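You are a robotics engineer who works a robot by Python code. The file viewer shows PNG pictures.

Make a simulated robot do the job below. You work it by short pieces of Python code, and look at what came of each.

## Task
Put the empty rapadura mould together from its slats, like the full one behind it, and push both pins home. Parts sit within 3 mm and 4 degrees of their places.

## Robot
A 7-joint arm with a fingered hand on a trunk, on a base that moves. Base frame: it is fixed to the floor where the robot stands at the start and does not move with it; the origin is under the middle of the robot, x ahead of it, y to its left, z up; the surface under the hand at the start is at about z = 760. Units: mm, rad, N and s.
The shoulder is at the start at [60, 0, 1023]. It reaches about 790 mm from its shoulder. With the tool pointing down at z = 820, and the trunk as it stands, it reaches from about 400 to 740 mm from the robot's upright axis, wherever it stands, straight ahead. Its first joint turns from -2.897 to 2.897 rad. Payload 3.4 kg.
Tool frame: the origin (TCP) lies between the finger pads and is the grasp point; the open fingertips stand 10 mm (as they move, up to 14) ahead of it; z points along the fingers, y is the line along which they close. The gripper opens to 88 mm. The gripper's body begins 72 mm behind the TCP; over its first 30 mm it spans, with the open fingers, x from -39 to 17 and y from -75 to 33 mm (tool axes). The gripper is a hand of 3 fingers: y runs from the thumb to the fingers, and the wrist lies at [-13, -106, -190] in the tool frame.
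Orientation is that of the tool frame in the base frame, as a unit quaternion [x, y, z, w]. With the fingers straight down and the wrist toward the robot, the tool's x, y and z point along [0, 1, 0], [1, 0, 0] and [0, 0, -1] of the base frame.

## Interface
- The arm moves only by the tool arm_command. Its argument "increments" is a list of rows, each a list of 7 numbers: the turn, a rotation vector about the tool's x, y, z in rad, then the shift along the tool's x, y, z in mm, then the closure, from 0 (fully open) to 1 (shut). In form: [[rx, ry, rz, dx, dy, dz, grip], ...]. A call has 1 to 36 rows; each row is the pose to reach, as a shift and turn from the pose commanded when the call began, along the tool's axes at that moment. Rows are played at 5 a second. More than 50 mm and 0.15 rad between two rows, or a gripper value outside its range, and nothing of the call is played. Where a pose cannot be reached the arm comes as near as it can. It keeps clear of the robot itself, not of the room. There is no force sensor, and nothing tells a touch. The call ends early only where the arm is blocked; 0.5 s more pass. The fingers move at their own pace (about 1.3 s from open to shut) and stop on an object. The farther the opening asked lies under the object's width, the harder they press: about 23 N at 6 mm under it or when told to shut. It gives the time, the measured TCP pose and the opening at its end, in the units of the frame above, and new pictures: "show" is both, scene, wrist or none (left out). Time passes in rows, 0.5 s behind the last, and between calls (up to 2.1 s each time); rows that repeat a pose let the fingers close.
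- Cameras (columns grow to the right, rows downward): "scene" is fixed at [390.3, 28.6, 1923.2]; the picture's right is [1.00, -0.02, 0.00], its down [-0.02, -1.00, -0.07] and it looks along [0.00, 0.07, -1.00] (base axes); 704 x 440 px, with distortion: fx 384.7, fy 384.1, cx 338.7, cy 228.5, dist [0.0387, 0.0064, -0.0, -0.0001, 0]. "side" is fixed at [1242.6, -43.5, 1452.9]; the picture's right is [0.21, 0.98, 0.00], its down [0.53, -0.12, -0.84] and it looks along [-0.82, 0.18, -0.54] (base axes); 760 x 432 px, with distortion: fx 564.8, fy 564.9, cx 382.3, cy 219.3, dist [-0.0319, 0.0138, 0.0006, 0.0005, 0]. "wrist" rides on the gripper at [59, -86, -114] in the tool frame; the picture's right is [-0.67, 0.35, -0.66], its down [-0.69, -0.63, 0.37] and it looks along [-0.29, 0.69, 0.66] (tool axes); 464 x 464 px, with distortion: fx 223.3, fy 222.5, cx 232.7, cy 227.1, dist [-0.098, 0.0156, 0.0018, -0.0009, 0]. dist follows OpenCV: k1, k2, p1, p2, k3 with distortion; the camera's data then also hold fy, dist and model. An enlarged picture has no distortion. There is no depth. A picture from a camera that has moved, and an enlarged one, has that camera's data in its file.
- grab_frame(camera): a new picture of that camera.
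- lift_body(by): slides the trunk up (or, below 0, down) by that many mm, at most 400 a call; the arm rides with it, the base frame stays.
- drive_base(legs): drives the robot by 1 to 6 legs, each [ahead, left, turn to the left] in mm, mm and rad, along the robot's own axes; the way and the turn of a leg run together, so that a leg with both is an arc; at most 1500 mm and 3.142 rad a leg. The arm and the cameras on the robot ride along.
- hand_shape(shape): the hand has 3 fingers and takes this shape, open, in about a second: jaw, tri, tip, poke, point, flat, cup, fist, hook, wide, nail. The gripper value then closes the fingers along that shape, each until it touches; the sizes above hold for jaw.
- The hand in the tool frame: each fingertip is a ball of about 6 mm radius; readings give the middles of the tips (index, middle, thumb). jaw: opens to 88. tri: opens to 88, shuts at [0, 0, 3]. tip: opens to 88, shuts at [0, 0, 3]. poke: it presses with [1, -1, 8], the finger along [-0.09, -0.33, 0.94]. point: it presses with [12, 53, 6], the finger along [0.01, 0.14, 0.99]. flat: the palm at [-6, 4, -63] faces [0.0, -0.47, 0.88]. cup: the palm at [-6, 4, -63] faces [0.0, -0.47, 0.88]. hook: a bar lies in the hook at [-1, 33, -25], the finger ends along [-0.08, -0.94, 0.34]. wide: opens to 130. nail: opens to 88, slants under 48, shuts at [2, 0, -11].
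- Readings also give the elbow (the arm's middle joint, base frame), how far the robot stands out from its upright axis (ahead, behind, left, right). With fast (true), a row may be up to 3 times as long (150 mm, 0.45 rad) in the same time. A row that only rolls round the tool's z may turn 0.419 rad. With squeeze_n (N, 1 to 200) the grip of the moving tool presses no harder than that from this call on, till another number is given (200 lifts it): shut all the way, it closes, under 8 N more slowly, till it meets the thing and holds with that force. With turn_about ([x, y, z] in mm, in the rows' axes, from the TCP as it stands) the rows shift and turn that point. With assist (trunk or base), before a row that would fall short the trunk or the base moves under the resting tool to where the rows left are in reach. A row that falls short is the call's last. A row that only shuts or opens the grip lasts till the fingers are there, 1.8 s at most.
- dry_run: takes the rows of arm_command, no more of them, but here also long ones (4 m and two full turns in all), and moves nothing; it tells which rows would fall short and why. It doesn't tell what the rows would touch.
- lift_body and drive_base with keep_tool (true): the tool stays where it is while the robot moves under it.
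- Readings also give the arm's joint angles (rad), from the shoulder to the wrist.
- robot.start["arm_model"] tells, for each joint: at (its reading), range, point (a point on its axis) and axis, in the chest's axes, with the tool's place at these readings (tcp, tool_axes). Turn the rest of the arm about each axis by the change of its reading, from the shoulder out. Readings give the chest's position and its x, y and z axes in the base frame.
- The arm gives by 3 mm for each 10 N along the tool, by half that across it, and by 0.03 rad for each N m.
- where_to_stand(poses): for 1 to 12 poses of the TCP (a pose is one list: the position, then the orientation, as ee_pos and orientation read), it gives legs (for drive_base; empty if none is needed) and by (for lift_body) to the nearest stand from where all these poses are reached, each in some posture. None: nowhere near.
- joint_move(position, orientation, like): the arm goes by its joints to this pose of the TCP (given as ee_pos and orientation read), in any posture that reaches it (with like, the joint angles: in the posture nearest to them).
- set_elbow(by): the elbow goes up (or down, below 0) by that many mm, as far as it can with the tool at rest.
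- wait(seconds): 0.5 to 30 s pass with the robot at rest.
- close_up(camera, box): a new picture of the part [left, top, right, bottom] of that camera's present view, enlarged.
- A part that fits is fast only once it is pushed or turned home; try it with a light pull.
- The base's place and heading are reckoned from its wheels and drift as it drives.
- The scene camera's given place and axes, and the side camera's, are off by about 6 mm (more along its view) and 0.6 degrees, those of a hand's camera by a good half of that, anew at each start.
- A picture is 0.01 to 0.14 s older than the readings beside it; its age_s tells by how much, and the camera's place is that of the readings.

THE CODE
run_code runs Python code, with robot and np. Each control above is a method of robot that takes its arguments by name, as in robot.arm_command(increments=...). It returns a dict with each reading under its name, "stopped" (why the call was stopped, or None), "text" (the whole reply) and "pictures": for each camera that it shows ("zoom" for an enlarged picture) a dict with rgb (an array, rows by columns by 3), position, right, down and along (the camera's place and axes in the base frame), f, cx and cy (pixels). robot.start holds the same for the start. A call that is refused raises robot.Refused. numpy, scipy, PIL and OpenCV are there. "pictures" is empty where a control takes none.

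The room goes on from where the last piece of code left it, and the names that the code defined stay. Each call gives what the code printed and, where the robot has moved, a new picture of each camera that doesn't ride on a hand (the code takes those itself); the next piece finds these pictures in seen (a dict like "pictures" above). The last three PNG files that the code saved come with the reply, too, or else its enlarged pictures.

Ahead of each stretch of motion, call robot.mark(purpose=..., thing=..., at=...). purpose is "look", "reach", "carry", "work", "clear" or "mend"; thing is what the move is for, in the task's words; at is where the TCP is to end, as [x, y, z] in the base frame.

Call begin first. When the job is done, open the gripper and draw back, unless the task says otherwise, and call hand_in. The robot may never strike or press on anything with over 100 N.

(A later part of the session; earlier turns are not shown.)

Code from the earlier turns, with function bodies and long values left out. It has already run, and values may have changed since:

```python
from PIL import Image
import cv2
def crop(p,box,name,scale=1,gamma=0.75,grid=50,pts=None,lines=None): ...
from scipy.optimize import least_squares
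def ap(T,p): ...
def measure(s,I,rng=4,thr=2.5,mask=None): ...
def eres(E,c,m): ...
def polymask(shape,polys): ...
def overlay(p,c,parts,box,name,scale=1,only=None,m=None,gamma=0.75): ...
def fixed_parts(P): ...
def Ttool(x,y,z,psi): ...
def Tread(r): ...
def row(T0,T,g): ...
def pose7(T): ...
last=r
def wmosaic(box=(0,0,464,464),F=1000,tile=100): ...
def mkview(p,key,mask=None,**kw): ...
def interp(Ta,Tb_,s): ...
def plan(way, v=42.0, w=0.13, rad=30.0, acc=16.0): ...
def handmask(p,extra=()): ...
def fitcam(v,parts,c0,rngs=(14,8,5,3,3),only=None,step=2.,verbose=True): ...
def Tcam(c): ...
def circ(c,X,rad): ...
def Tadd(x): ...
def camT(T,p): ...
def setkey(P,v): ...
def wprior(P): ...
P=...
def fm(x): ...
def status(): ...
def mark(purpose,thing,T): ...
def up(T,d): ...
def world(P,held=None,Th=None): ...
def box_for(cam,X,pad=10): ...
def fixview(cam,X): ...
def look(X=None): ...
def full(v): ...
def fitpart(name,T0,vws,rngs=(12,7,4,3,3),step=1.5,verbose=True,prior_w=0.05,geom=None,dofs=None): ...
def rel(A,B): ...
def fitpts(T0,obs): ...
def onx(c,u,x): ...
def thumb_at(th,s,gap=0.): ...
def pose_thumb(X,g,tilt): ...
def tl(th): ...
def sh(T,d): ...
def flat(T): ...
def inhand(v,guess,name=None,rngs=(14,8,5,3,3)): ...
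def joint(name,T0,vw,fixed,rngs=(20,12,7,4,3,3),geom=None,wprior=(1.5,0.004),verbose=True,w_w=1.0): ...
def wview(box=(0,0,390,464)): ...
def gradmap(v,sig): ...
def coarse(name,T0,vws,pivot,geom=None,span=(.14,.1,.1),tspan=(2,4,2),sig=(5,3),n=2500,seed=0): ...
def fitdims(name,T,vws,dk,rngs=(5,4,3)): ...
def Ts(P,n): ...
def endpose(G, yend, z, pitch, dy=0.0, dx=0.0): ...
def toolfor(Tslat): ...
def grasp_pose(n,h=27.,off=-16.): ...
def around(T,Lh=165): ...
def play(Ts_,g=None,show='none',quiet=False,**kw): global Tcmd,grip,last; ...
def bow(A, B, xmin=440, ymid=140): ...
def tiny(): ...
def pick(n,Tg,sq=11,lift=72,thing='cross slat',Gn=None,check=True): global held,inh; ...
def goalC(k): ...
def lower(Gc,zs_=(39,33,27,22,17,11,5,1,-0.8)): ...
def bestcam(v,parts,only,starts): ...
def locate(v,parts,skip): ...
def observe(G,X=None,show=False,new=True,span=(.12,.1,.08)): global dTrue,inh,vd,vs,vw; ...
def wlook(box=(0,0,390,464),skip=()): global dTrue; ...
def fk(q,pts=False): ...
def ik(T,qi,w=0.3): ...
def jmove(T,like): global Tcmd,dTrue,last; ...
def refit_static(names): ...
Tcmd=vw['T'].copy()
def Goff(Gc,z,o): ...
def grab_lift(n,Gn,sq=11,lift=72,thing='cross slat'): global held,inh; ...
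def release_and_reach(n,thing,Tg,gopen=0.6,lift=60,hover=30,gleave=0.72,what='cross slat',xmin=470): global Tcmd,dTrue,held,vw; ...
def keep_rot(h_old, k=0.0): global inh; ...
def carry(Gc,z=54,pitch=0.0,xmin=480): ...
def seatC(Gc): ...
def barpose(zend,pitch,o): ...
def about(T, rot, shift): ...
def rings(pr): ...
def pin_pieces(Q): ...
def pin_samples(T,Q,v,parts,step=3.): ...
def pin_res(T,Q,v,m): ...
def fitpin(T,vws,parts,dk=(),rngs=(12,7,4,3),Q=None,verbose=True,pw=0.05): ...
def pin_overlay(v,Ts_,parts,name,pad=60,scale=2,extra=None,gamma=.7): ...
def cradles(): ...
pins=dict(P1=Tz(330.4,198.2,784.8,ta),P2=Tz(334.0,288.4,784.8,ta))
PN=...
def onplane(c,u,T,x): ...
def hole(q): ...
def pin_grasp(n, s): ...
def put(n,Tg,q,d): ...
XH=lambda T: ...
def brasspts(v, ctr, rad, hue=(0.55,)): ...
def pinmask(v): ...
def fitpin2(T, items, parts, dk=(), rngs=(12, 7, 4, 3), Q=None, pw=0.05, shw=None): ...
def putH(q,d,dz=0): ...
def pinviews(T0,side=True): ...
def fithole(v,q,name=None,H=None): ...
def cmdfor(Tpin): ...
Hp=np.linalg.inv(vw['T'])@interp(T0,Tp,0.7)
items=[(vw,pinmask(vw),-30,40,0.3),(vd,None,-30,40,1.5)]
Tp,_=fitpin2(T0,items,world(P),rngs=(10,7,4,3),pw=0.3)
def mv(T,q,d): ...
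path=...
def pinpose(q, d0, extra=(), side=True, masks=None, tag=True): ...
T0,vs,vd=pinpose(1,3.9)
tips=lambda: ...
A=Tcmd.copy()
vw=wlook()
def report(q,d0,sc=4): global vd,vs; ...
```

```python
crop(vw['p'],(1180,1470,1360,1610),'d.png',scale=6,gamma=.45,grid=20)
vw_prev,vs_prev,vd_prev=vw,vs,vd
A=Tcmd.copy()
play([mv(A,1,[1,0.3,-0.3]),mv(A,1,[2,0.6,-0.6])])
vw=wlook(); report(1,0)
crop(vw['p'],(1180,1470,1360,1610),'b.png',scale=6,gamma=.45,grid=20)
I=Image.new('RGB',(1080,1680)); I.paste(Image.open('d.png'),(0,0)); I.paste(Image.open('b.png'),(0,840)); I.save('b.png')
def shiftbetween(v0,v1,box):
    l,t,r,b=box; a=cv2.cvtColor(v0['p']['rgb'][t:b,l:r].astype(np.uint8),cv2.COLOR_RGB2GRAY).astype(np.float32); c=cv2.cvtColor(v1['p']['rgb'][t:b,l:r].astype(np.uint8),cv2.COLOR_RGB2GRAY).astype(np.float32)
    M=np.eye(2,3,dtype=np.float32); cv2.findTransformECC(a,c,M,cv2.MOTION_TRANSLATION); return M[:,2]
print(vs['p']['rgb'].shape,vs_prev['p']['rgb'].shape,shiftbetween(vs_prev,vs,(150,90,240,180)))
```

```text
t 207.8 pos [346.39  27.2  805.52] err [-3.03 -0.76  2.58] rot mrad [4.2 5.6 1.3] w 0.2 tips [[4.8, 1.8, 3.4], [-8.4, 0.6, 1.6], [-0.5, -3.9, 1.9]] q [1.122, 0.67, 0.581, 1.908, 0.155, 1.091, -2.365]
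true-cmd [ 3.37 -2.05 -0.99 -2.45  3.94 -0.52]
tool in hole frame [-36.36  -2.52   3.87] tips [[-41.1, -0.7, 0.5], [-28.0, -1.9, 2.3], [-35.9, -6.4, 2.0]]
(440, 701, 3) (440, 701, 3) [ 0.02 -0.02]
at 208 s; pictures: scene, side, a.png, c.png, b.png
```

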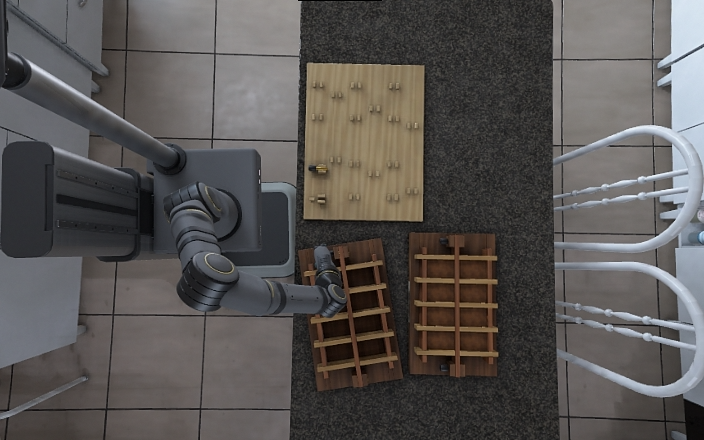

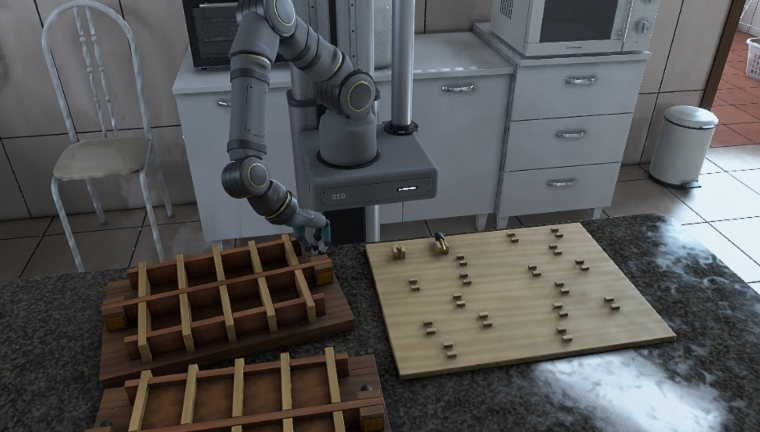

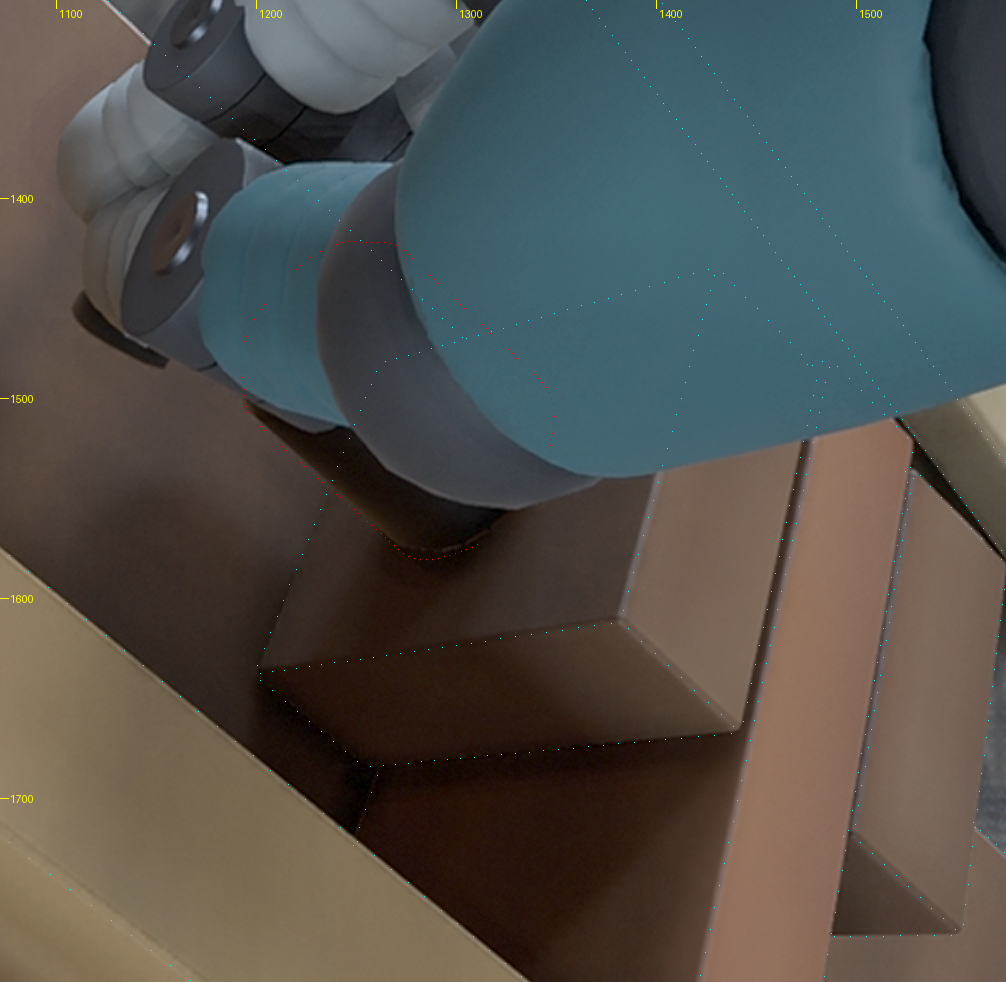

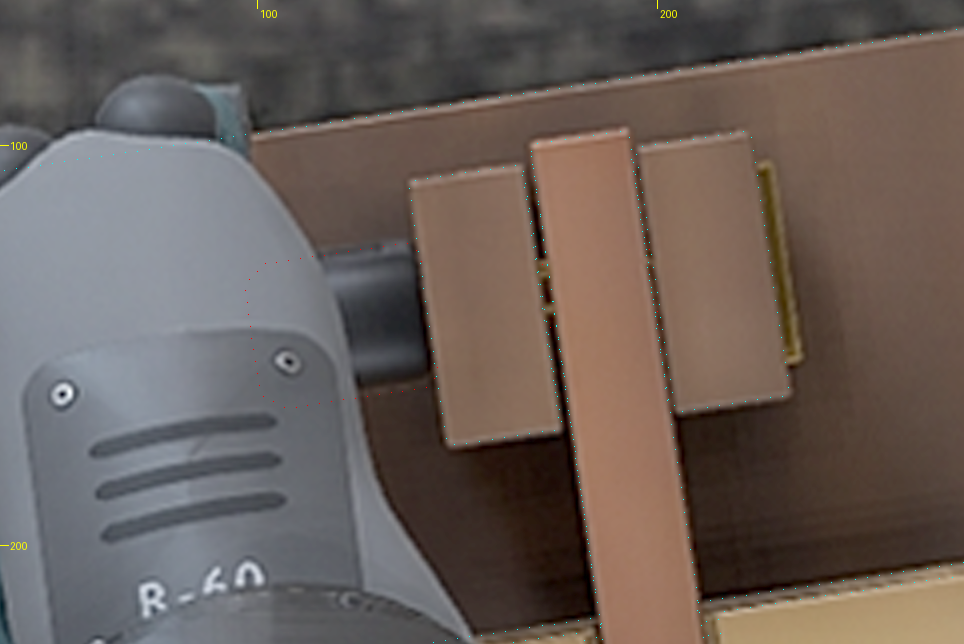

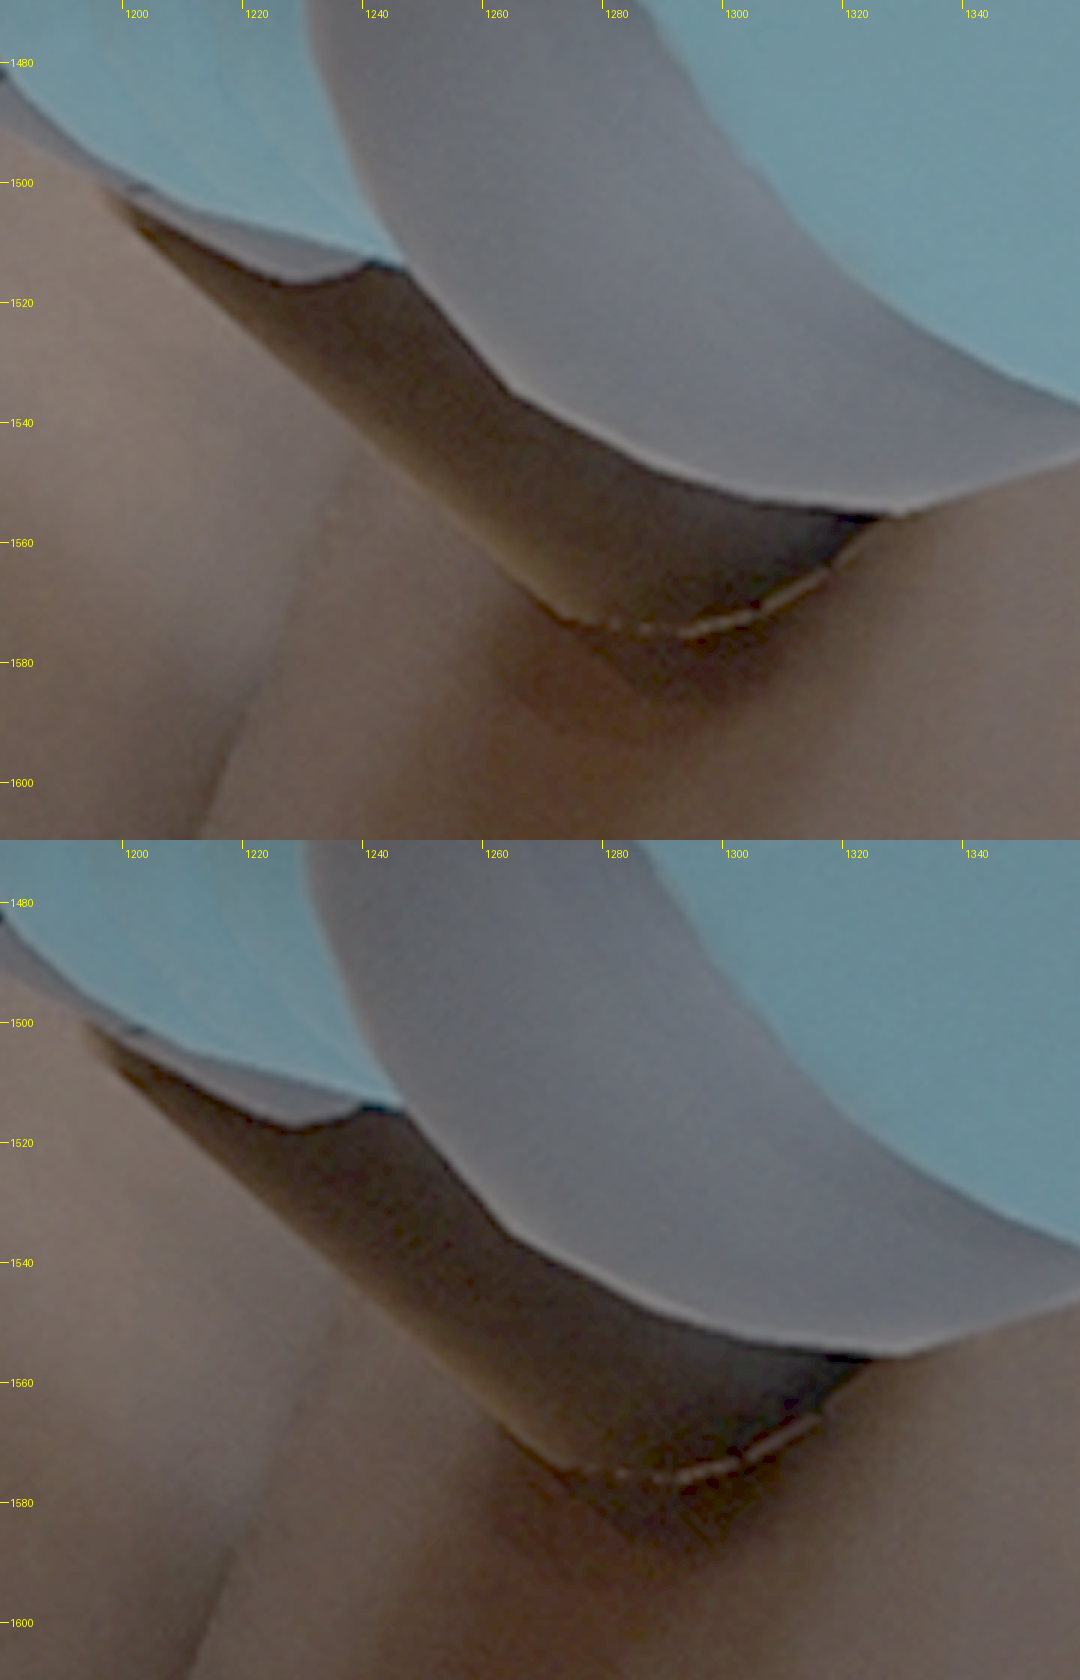

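```python
A=Tcmd.copy()
mark('work','first pin',mv(A,1,[15.2,3.4,0.4]))
path=[mv(A,1,[-3,0,0]),mv(A,1,[-5.5,1,0.2]),mv(A,1,[-5.5,2.6,0.4]),mv(A,1,[-5,3.4,0.4]),mv(A,1,[1,3.4,0.4]),mv(A,1,[9,3.4,0.4]),mv(A,1,[13.5,3.4,0.4]),mv(A,1,[15.2,3.4,0.4])]
play(path,g=[0.99,0.85,0.73,0.73,0.73,0.73,0.73,0.73])
play([Tcmd],g=1.0,squeeze_n=3)
vw=wlook(); report(1,0); vw_prev=vw
Tq,_=fitpin2(hole(1)@Tadd([0,0,-0.3,0,0,0]),[(vw,pinmask(vw),-30,40,0.3),(vd,None,-30,40,1.5)],world(P),rngs=(7,4,3),pw=0.5); print('before pull',rel(hole(1),Tq))
Image.open('a.png').save('d.png')
A=Tcmd.copy()
play([mv(A,1,[-1,0,0]),mv(A,1,[-2,0,0]),mv(A,1,[-3,0,0])])
vw=wlook(); report(1,0)
Tq,_=fitpin2(hole(1)@Tadd([-1,0,-0.3,0,0,0]),[(vw,pinmask(vw),-30,40,0.3),(vd,None,-30,40,1.5)],world(P),rngs=(14,10,7,4,3),pw=0.3); print('after pull',rel(hole(1),Tq))
Image.open('d.png').save('d.png'); Image.open('a.png').save('a.png'); Image.open('b.png').save('b.png')
```

```text
t 210.8 pos [362.4   33.17 803.51] err [-1.68 -0.06  0.17] rot mrad [ 2.3  3.5 -0.7] w 22.8 tips [[5.4, 18.4, 3.8], [-8.6, 17.6, 3.3], [-0.4, -19.4, 2.2]] q [1.082, 0.702, 0.585, 1.861, 0.155, 1.091, -2.332]
t 212.1 pos [361.91  33.27 803.91] err [-2.18  0.04  0.57] rot mrad [ 2.3  3.5 -0.7] w 11.6 tips [[5.0, 13.3, 3.3], [-10.2, 13.2, 3.7], [-0.4, -13.3, 2.9]] q [1.084, 0.698, 0.585, 1.862, 0.157, 1.091, -2.332]
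true-cmd [ 1.32 -1.87  0.43 -2.5   3.87 -1.15]
tool in hole frame [-19.1    1.05   2.86] tips [[-24.0, 14.4, -0.4], [-8.8, 14.2, -0.8], [-18.7, -12.2, -0.1]]
[(102, 0.24), (18, 0.21)] [[0.0, -0.0], [-0.4, 0.6]]
before pull [ -0.8    1.26  -1.06  -0.22 -41.86 -10.09]
t 213.0 pos [360.51  34.08 802.41] err [-0.6   1.22 -0.93] rot mrad [ 4.3  3.6 -0.7] w 10.9 tips [[5.5, 11.8, 2.7], [-8.6, 13.1, 3.8], [-0.4, -13.3, 2.9]] q [1.089, 0.693, 0.585, 1.873, 0.157, 1.087, -2.337]
true-cmd [ 0.44 -1.39  0.65 -2.77  3.8  -1.01]
tool in hole frame [-21.21   1.53   2.65] tips [[-26.7, 13.4, -0.0], [-12.6, 14.6, -1.1], [-20.8, -11.8, -0.3]]
[(58, 0.55), (8, 0.25)] [[-0.0, 0.0], [0.1, -0.1]]
after pull [   0.27    1.45   -0.22   -4.02 -176.56  -24.07]
at 213 s; pictures: scene, side, d.png, a.png, b.png
```

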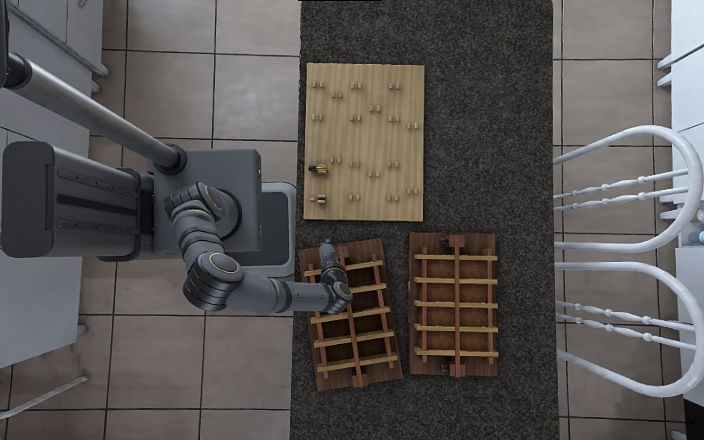

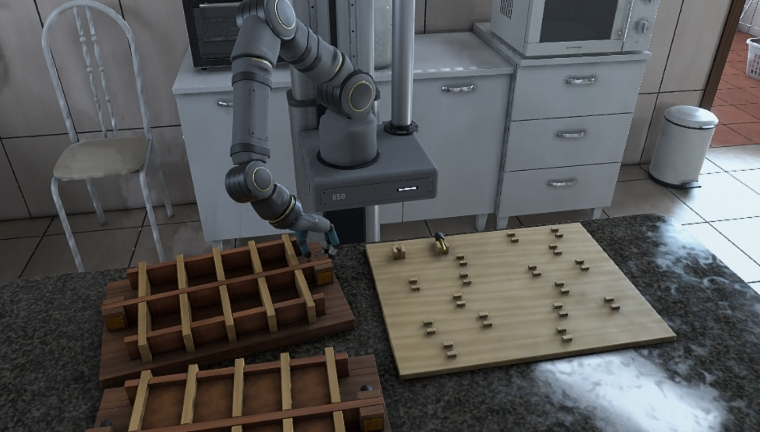

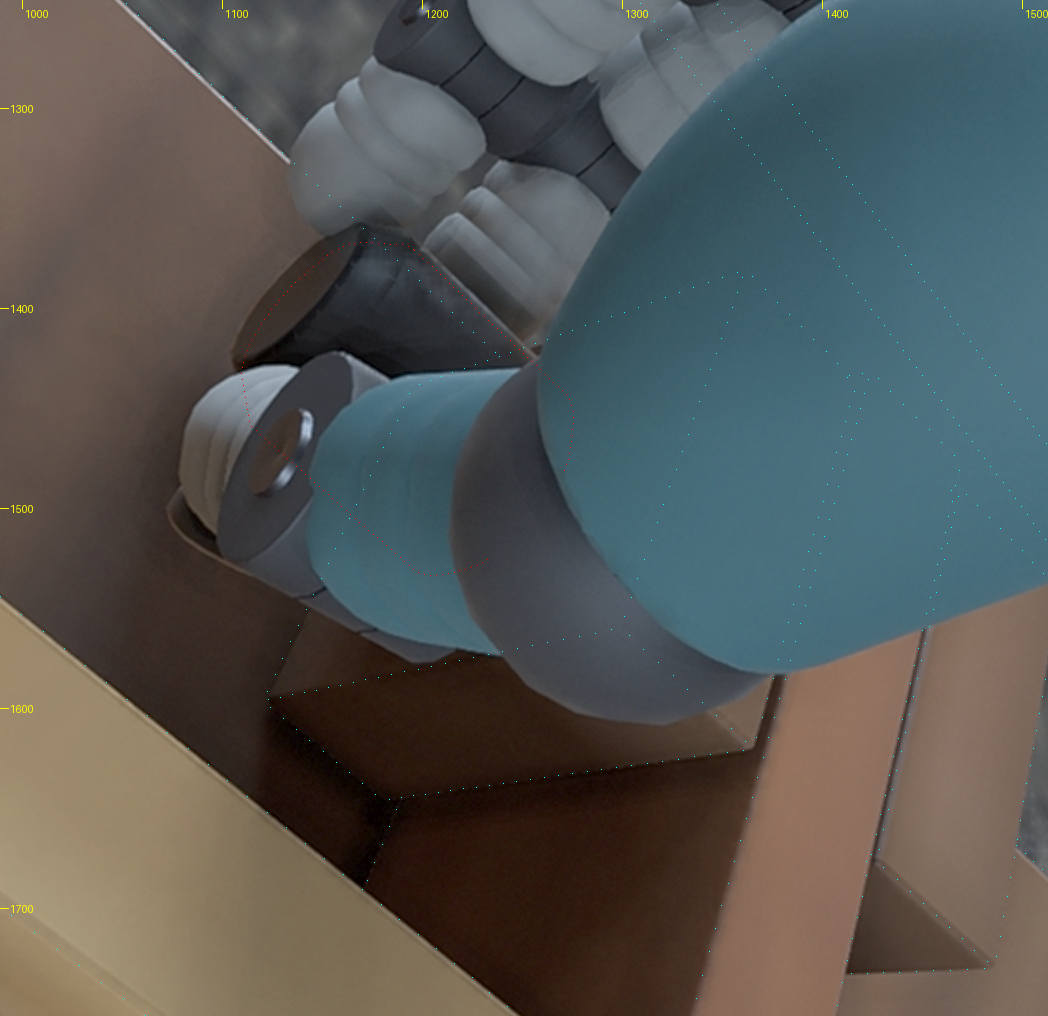

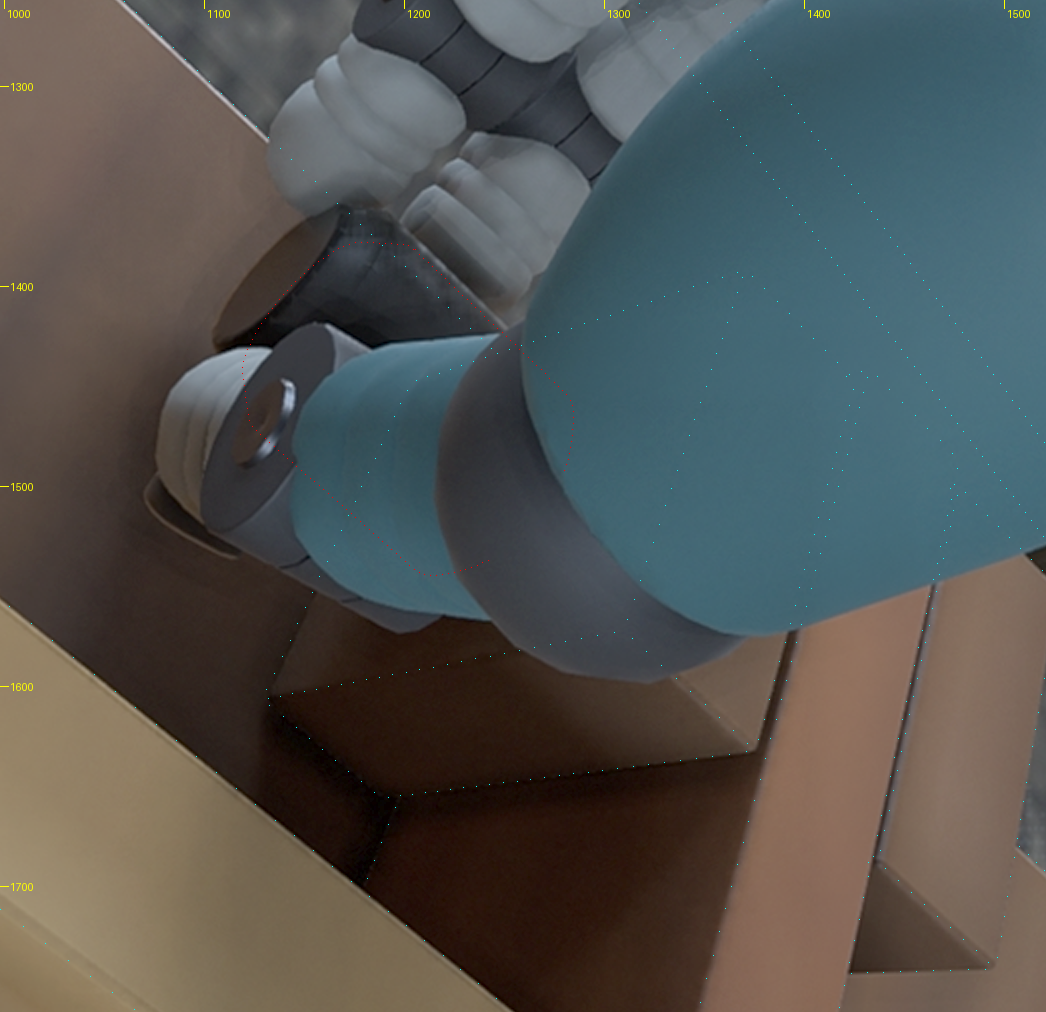

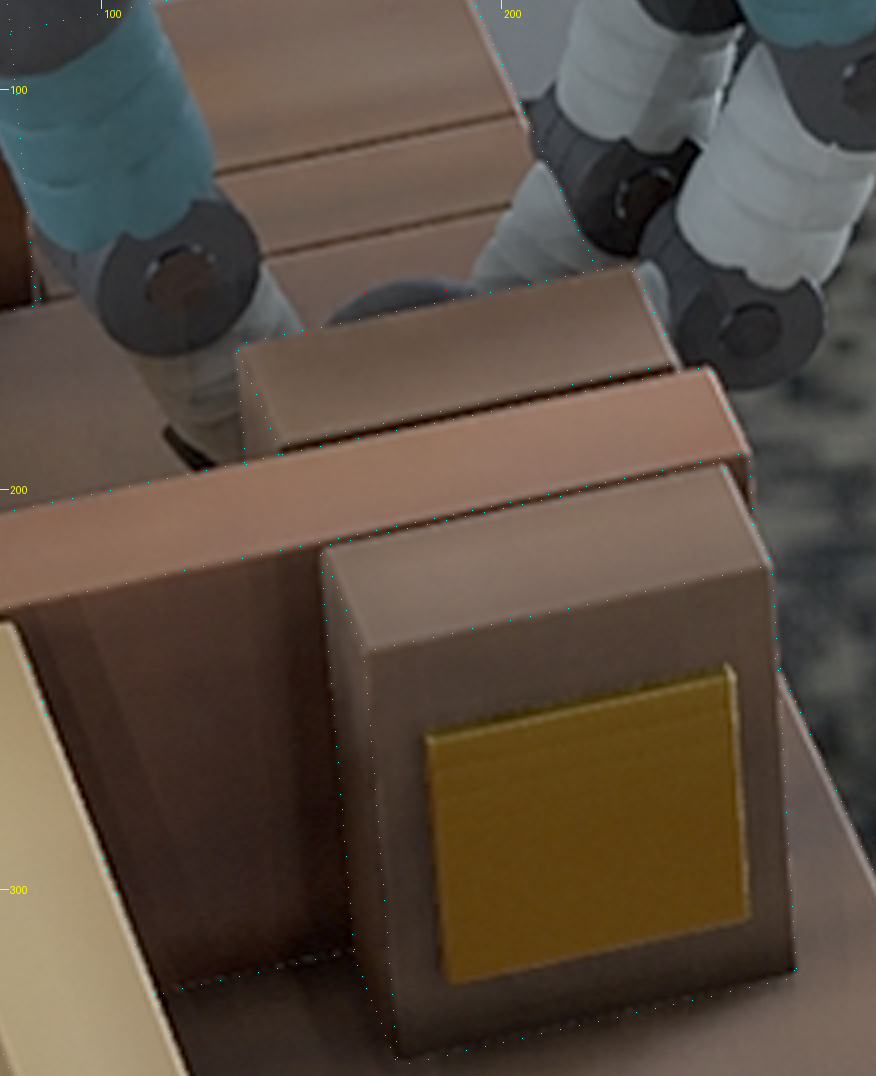

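```python
def headdepth(q,d0,v=None):
    # shoulder gap from the head's rear outline in the wrist view; pin may float in its hole
    v=v or vw; best=None
    for d in np.arange(d0-3,d0+3.1,1.0):
        T=hole(q)@Tadd([-d,0.4*q,-0.3,0,0,0]); s=pin_samples(T,PN,v,world(P),step=2.)
        xx=ap(np.linalg.inv(T),s['X'])[:,0]; ok=xx<-PN['lh']+0.1; s={k:x[ok] for k,x in s.items()}; s['piece']=s['ids']; s['ids']=np.zeros(len(s['u']),int)
        m=measure(s,v['I'],rng=5,thr=2.); ui=np.round(m['m']).astype(int); ok=~pinmask(v)[ui[:,1],ui[:,0]]; m={k:x[ok] for k,x in m.items()}; m['ids']=m['piece']
        if len(m['u'])<8: continue
        r=least_squares(lambda x:pin_res(T@Tadd([x[0],0,0,0,0,0]),PN,v,m),[0.],loss='cauchy'); sc=np.sum(m['g']*(np.abs(r.fun)<1.5))
        if best is None or sc>best[0]: best=(sc,d-r.x[0],len(m['u']))
    return best
print('before pull',headdepth(1,0.5,vw_prev),'after',headdepth(1,2.5))
mark('work','first pin',mv(Tcmd,1,[3,0,0]))
A=Tcmd.copy()
play([A,mv(A,1,[1.5,-0.3,0]),mv(A,1,[3.5,-0.5,0]),mv(A,1,[5.5,-0.5,0]),mv(A,1,[7,-0.5,0])],squeeze_n=16)
vw=wlook(); report(1,0); print(headdepth(1,0.5))
```

```text
before pull (np.float64(571.0127045084516), np.float64(1.2174196764067742), 48) after (np.float64(579.0658255494731), np.float64(3.3434198546073794), 48)
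t 214.4 pos [363.61  32.87 804.8 ] err [-4.51 -0.36  1.47] rot mrad [4.1 7.6 1.3] w 10.1 tips [[4.9, 10.5, 3.0], [-8.6, 13.1, 3.8], [1.5, -11.6, 2.7]] q [1.075, 0.705, 0.583, 1.85, 0.154, 1.098, -2.323]
true-cmd [ 4.14 -1.58 -0.05 -3.21  7.81 -2.82]
tool in hole frame [-17.92   0.85   3.33] tips [[-22.8, 11.4, 0.4], [-9.3, 13.9, -0.4], [-19.4, -10.7, 0.6]]
(np.float64(452.5050684828548), np.float64(0.9762889191114122), 41)
at 214 s; pictures: scene, side, a.png, b.png, c.png
```

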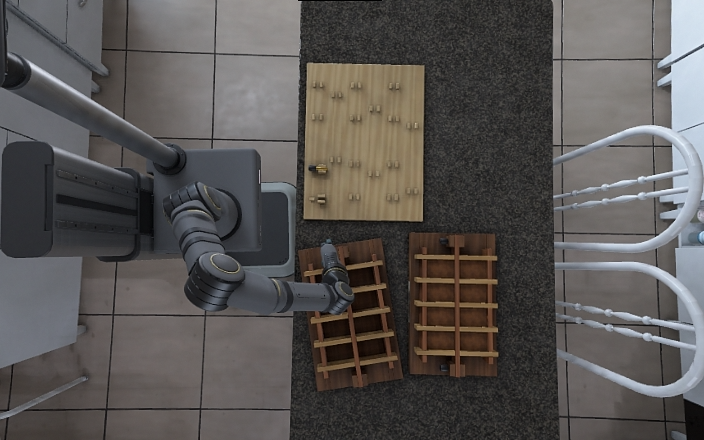

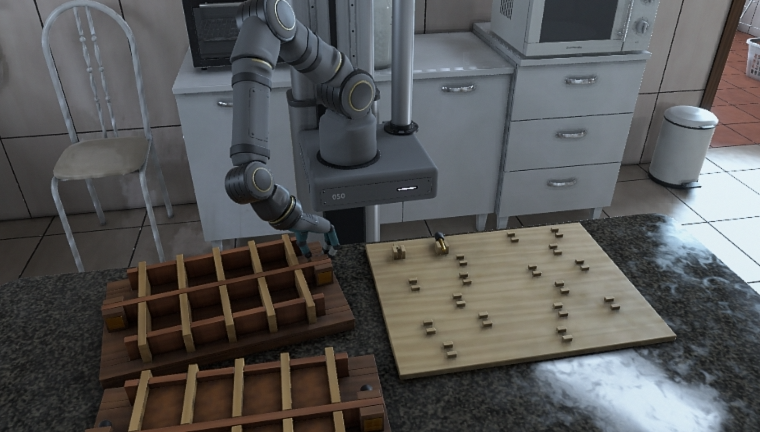

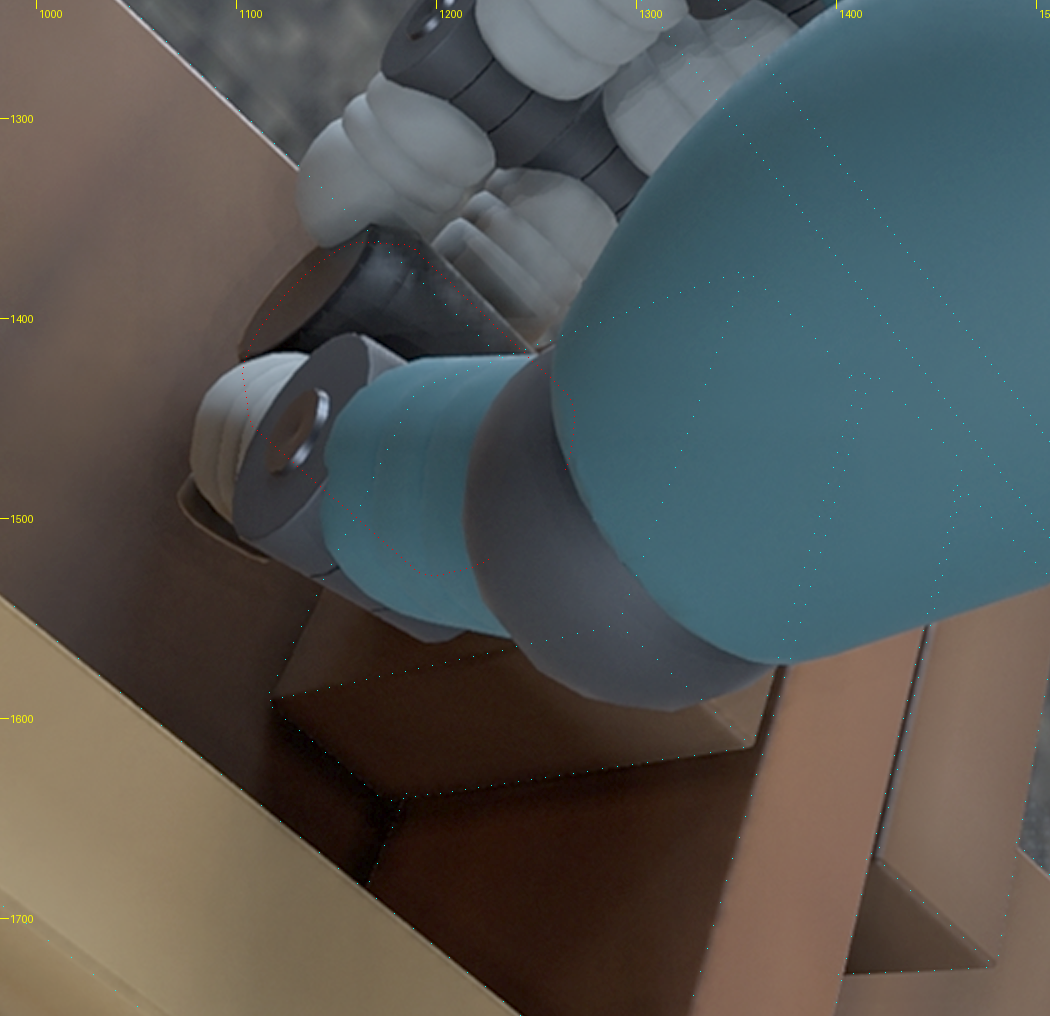

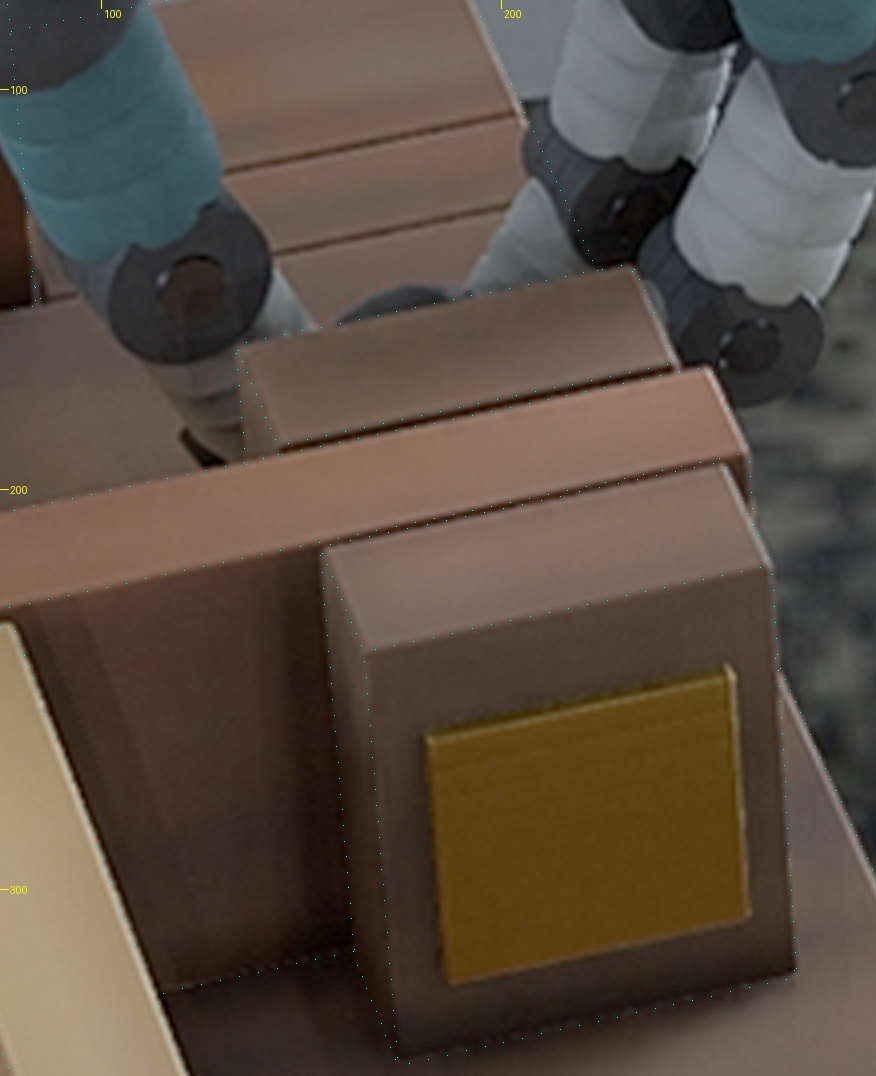

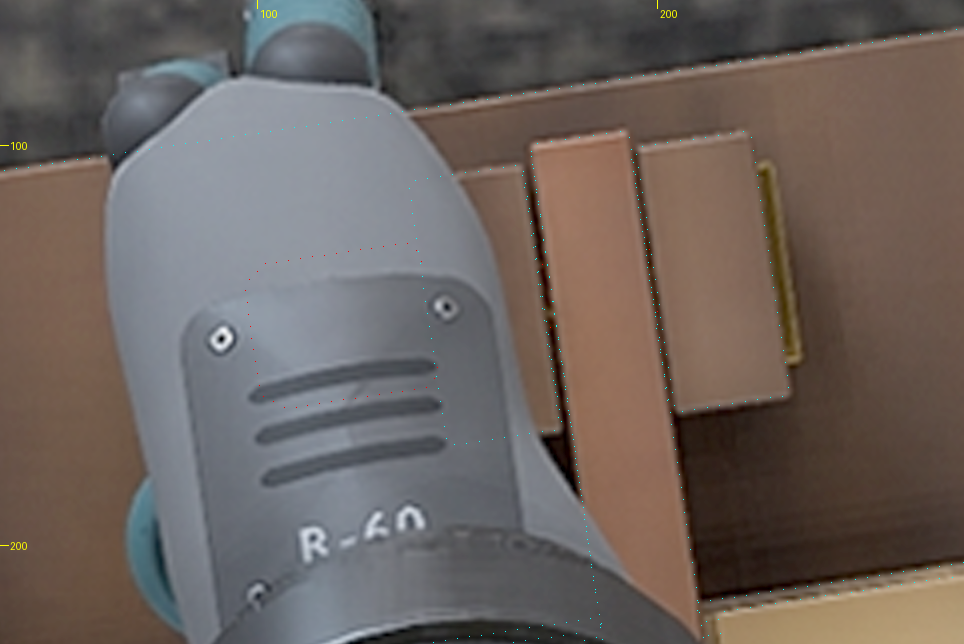

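```python
pins['P2']=pins['P2']@Tadd([0.8,0.5,-1.0,0,0,0])
def check(way):
    path=plan(way); rows=[row(Tcmd,T,0.7) for T in path]
    txt=robot.dry_run(increments=[row(Tcmd,T,0.7) for T in way])['text']
    print(len(path),txt[:600])
for s in (1,-1):
    Tg=pin_grasp('P2',s)
    via=[] if s==1 else [Ttool(460,150,870,0.05)]
    via2=[] if s==1 else [Ttool(420,60,862,-1.55)]
    way=[up(Tcmd,50)]+via+[up(Tg,60),Tg,up(Tg,70)]+via2+[up(put('P2',Tg,-1,41),60),put('P2',Tg,-1,41),put('P2',Tg,-1,0)]
    print(s); check(way)
```

```text
1
28 would fall short: row 5, 6, 7 (row 5: joint 6 at its end (1 is at the shoulder); short by 116.0 mm and 0.017 rad; no clear posture reaches the last pose from here; it does with the base 141.0 mm ahead and -141.0 to the left; with assist the robot looks for a place from which the rows are in reach)
fingertips at the last pose, as now bent (base frame): [[410.0, -326.0, 803.0], [423.0, -322.0, 802.0], [416.0, -347.0, 803.0]]
-1
48 would fall short: row 5, 6, 7 (row 5: joint 6, 7 at its end (1 is at the shoulder); short by 24.0 mm and 0.0 rad; another posture of the arm reaches the last pose; with assist the robot looks for a place from which the rows are in reach)
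fingertips at the last pose, as now bent (base frame): [[426.0, -346.0, 803.0], [413.0, -350.0, 802.0], [419.0, -325.0, 803.0]]
at 214 s; pictures: scene, side
```

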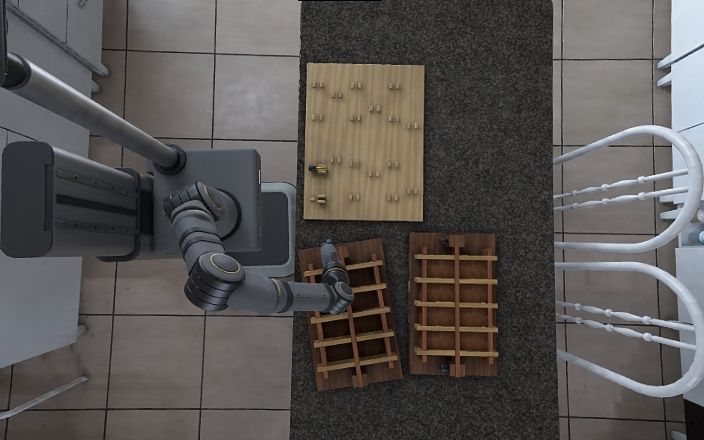

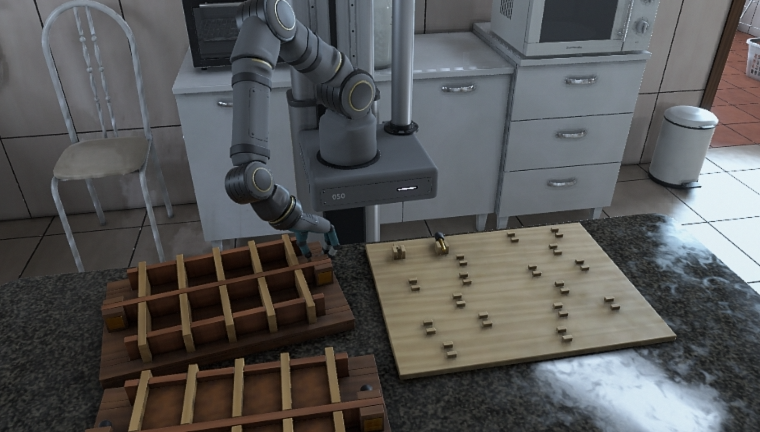

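```python
am=robot.start['arm_model']; print([j['range'] for j in am['joints']] if 'joints' in am else am)
print(last['text'])
Tg=pin_grasp('P2',-1)
for way in ([up(Tcmd,50),Ttool(460,150,870,0.05),up(Tg,60),Tg],[up(Tcmd,50),Ttool(460,150,870,0.05),up(Tg,60),Tg,up(Tg,35)],[up(Tcmd,50),Ttool(460,150,870,0.05),up(Tg,60),Tg,up(Tg,70)]):
    print(robot.dry_run(increments=[row(Tcmd,T,0.7) for T in way])['text'])
```

```text
{'at': [0.32969, 0.05061, -0.19181, 1.6352, 0.39811, 0.91577, -0.67544], 'range': [[-2.86234, 2.86234], [-1.46608, 2.05949], [-2.56563, 2.56563], [0.03491, 2.56563], [-2.86234, 2.86234], [-2.00713, 2.00713], [-3.00197, 3.00197]], 'point': [[60.4, -0.3, -153.2], [60.4, -0.3, 0.3], [64.2, -1.6, 78.3], [102.7, -21.7, 258.6], [191.8, -72.7, 281.3], [373.6, -177.4, 257.1], [415.7, -177.3, 201.2]], 'axis': [[-0.0004, 0.0003, -1.0], [0.3238, 0.9461, 0.0001], [0.0483, -0.0167, 0.9987], [0.498, 0.8671, -0.0096], [0.8609, -0.4958, -0.1144], [0.4994, 0.7804, 0.3763], [0.6015, 0.0003, -0.7988]], 'slides': [False, False, False, False, False, False, False], 'tcp': [479.5, -164.6, 67.3], 'tool_axes': [[-0.0001, 1.0, 0.0003], [1.0, 0.0001, -0.0003], [-0.0003, 0.0003, -1.0]]}
clock: 214.4
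ee_pos: [366.6, 23.6, 807.7]
orientation: [-0.062, 0.998, 0.002, 0.0]
grip_width: 10.1
shape: jaw
fingertips: [[4.9, 10.5, 3.0], [-8.6, 13.1, 3.8], [1.5, -11.6, 2.7]]
joint angles: [1.075, 0.705, 0.583, 1.85, 0.154, 1.098, -2.323]
elbow: [167.8, -20.9, 1204.3]
joints allow a turn about the tool's z of: [1.396, -1.92]
trunk travel left (down, up): [-496.0, 94.0]
robot x, y, heading: [-0.1, 142.8, -0.001]
stands out: [444.0, 245.0, 263.0, 281.0]
chest position: [-1.3, 139.0, 1023.0]
chest axes: [[1.0, 0.0013, 0.0013], [-0.0013, 1.0, 0.0001], [-0.0013, -0.0001, 1.0]]
every row is in reach
fingertips at the last pose, as now bent (base frame): [[333.0, 269.0, 788.0], [319.0, 267.0, 787.0], [330.0, 291.0, 788.0]]
every row is in reach
fingertips at the last pose, as now bent (base frame): [[333.0, 269.0, 823.0], [319.0, 267.0, 822.0], [330.0, 291.0, 823.0]]
would fall short: row 5 (row 5: joint 6, 7 at its end (1 is at the shoulder); short by 24.0 mm and 0.0 rad; another posture of the arm reaches the last pose; with assist the robot looks for a place from which the rows are in reach)
fingertips at the last pose, as now bent (base frame): [[333.0, 269.0, 858.0], [319.0, 267.0, 857.0], [330.0, 291.0, 858.0]]
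at 214 s; pictures: scene, side
```

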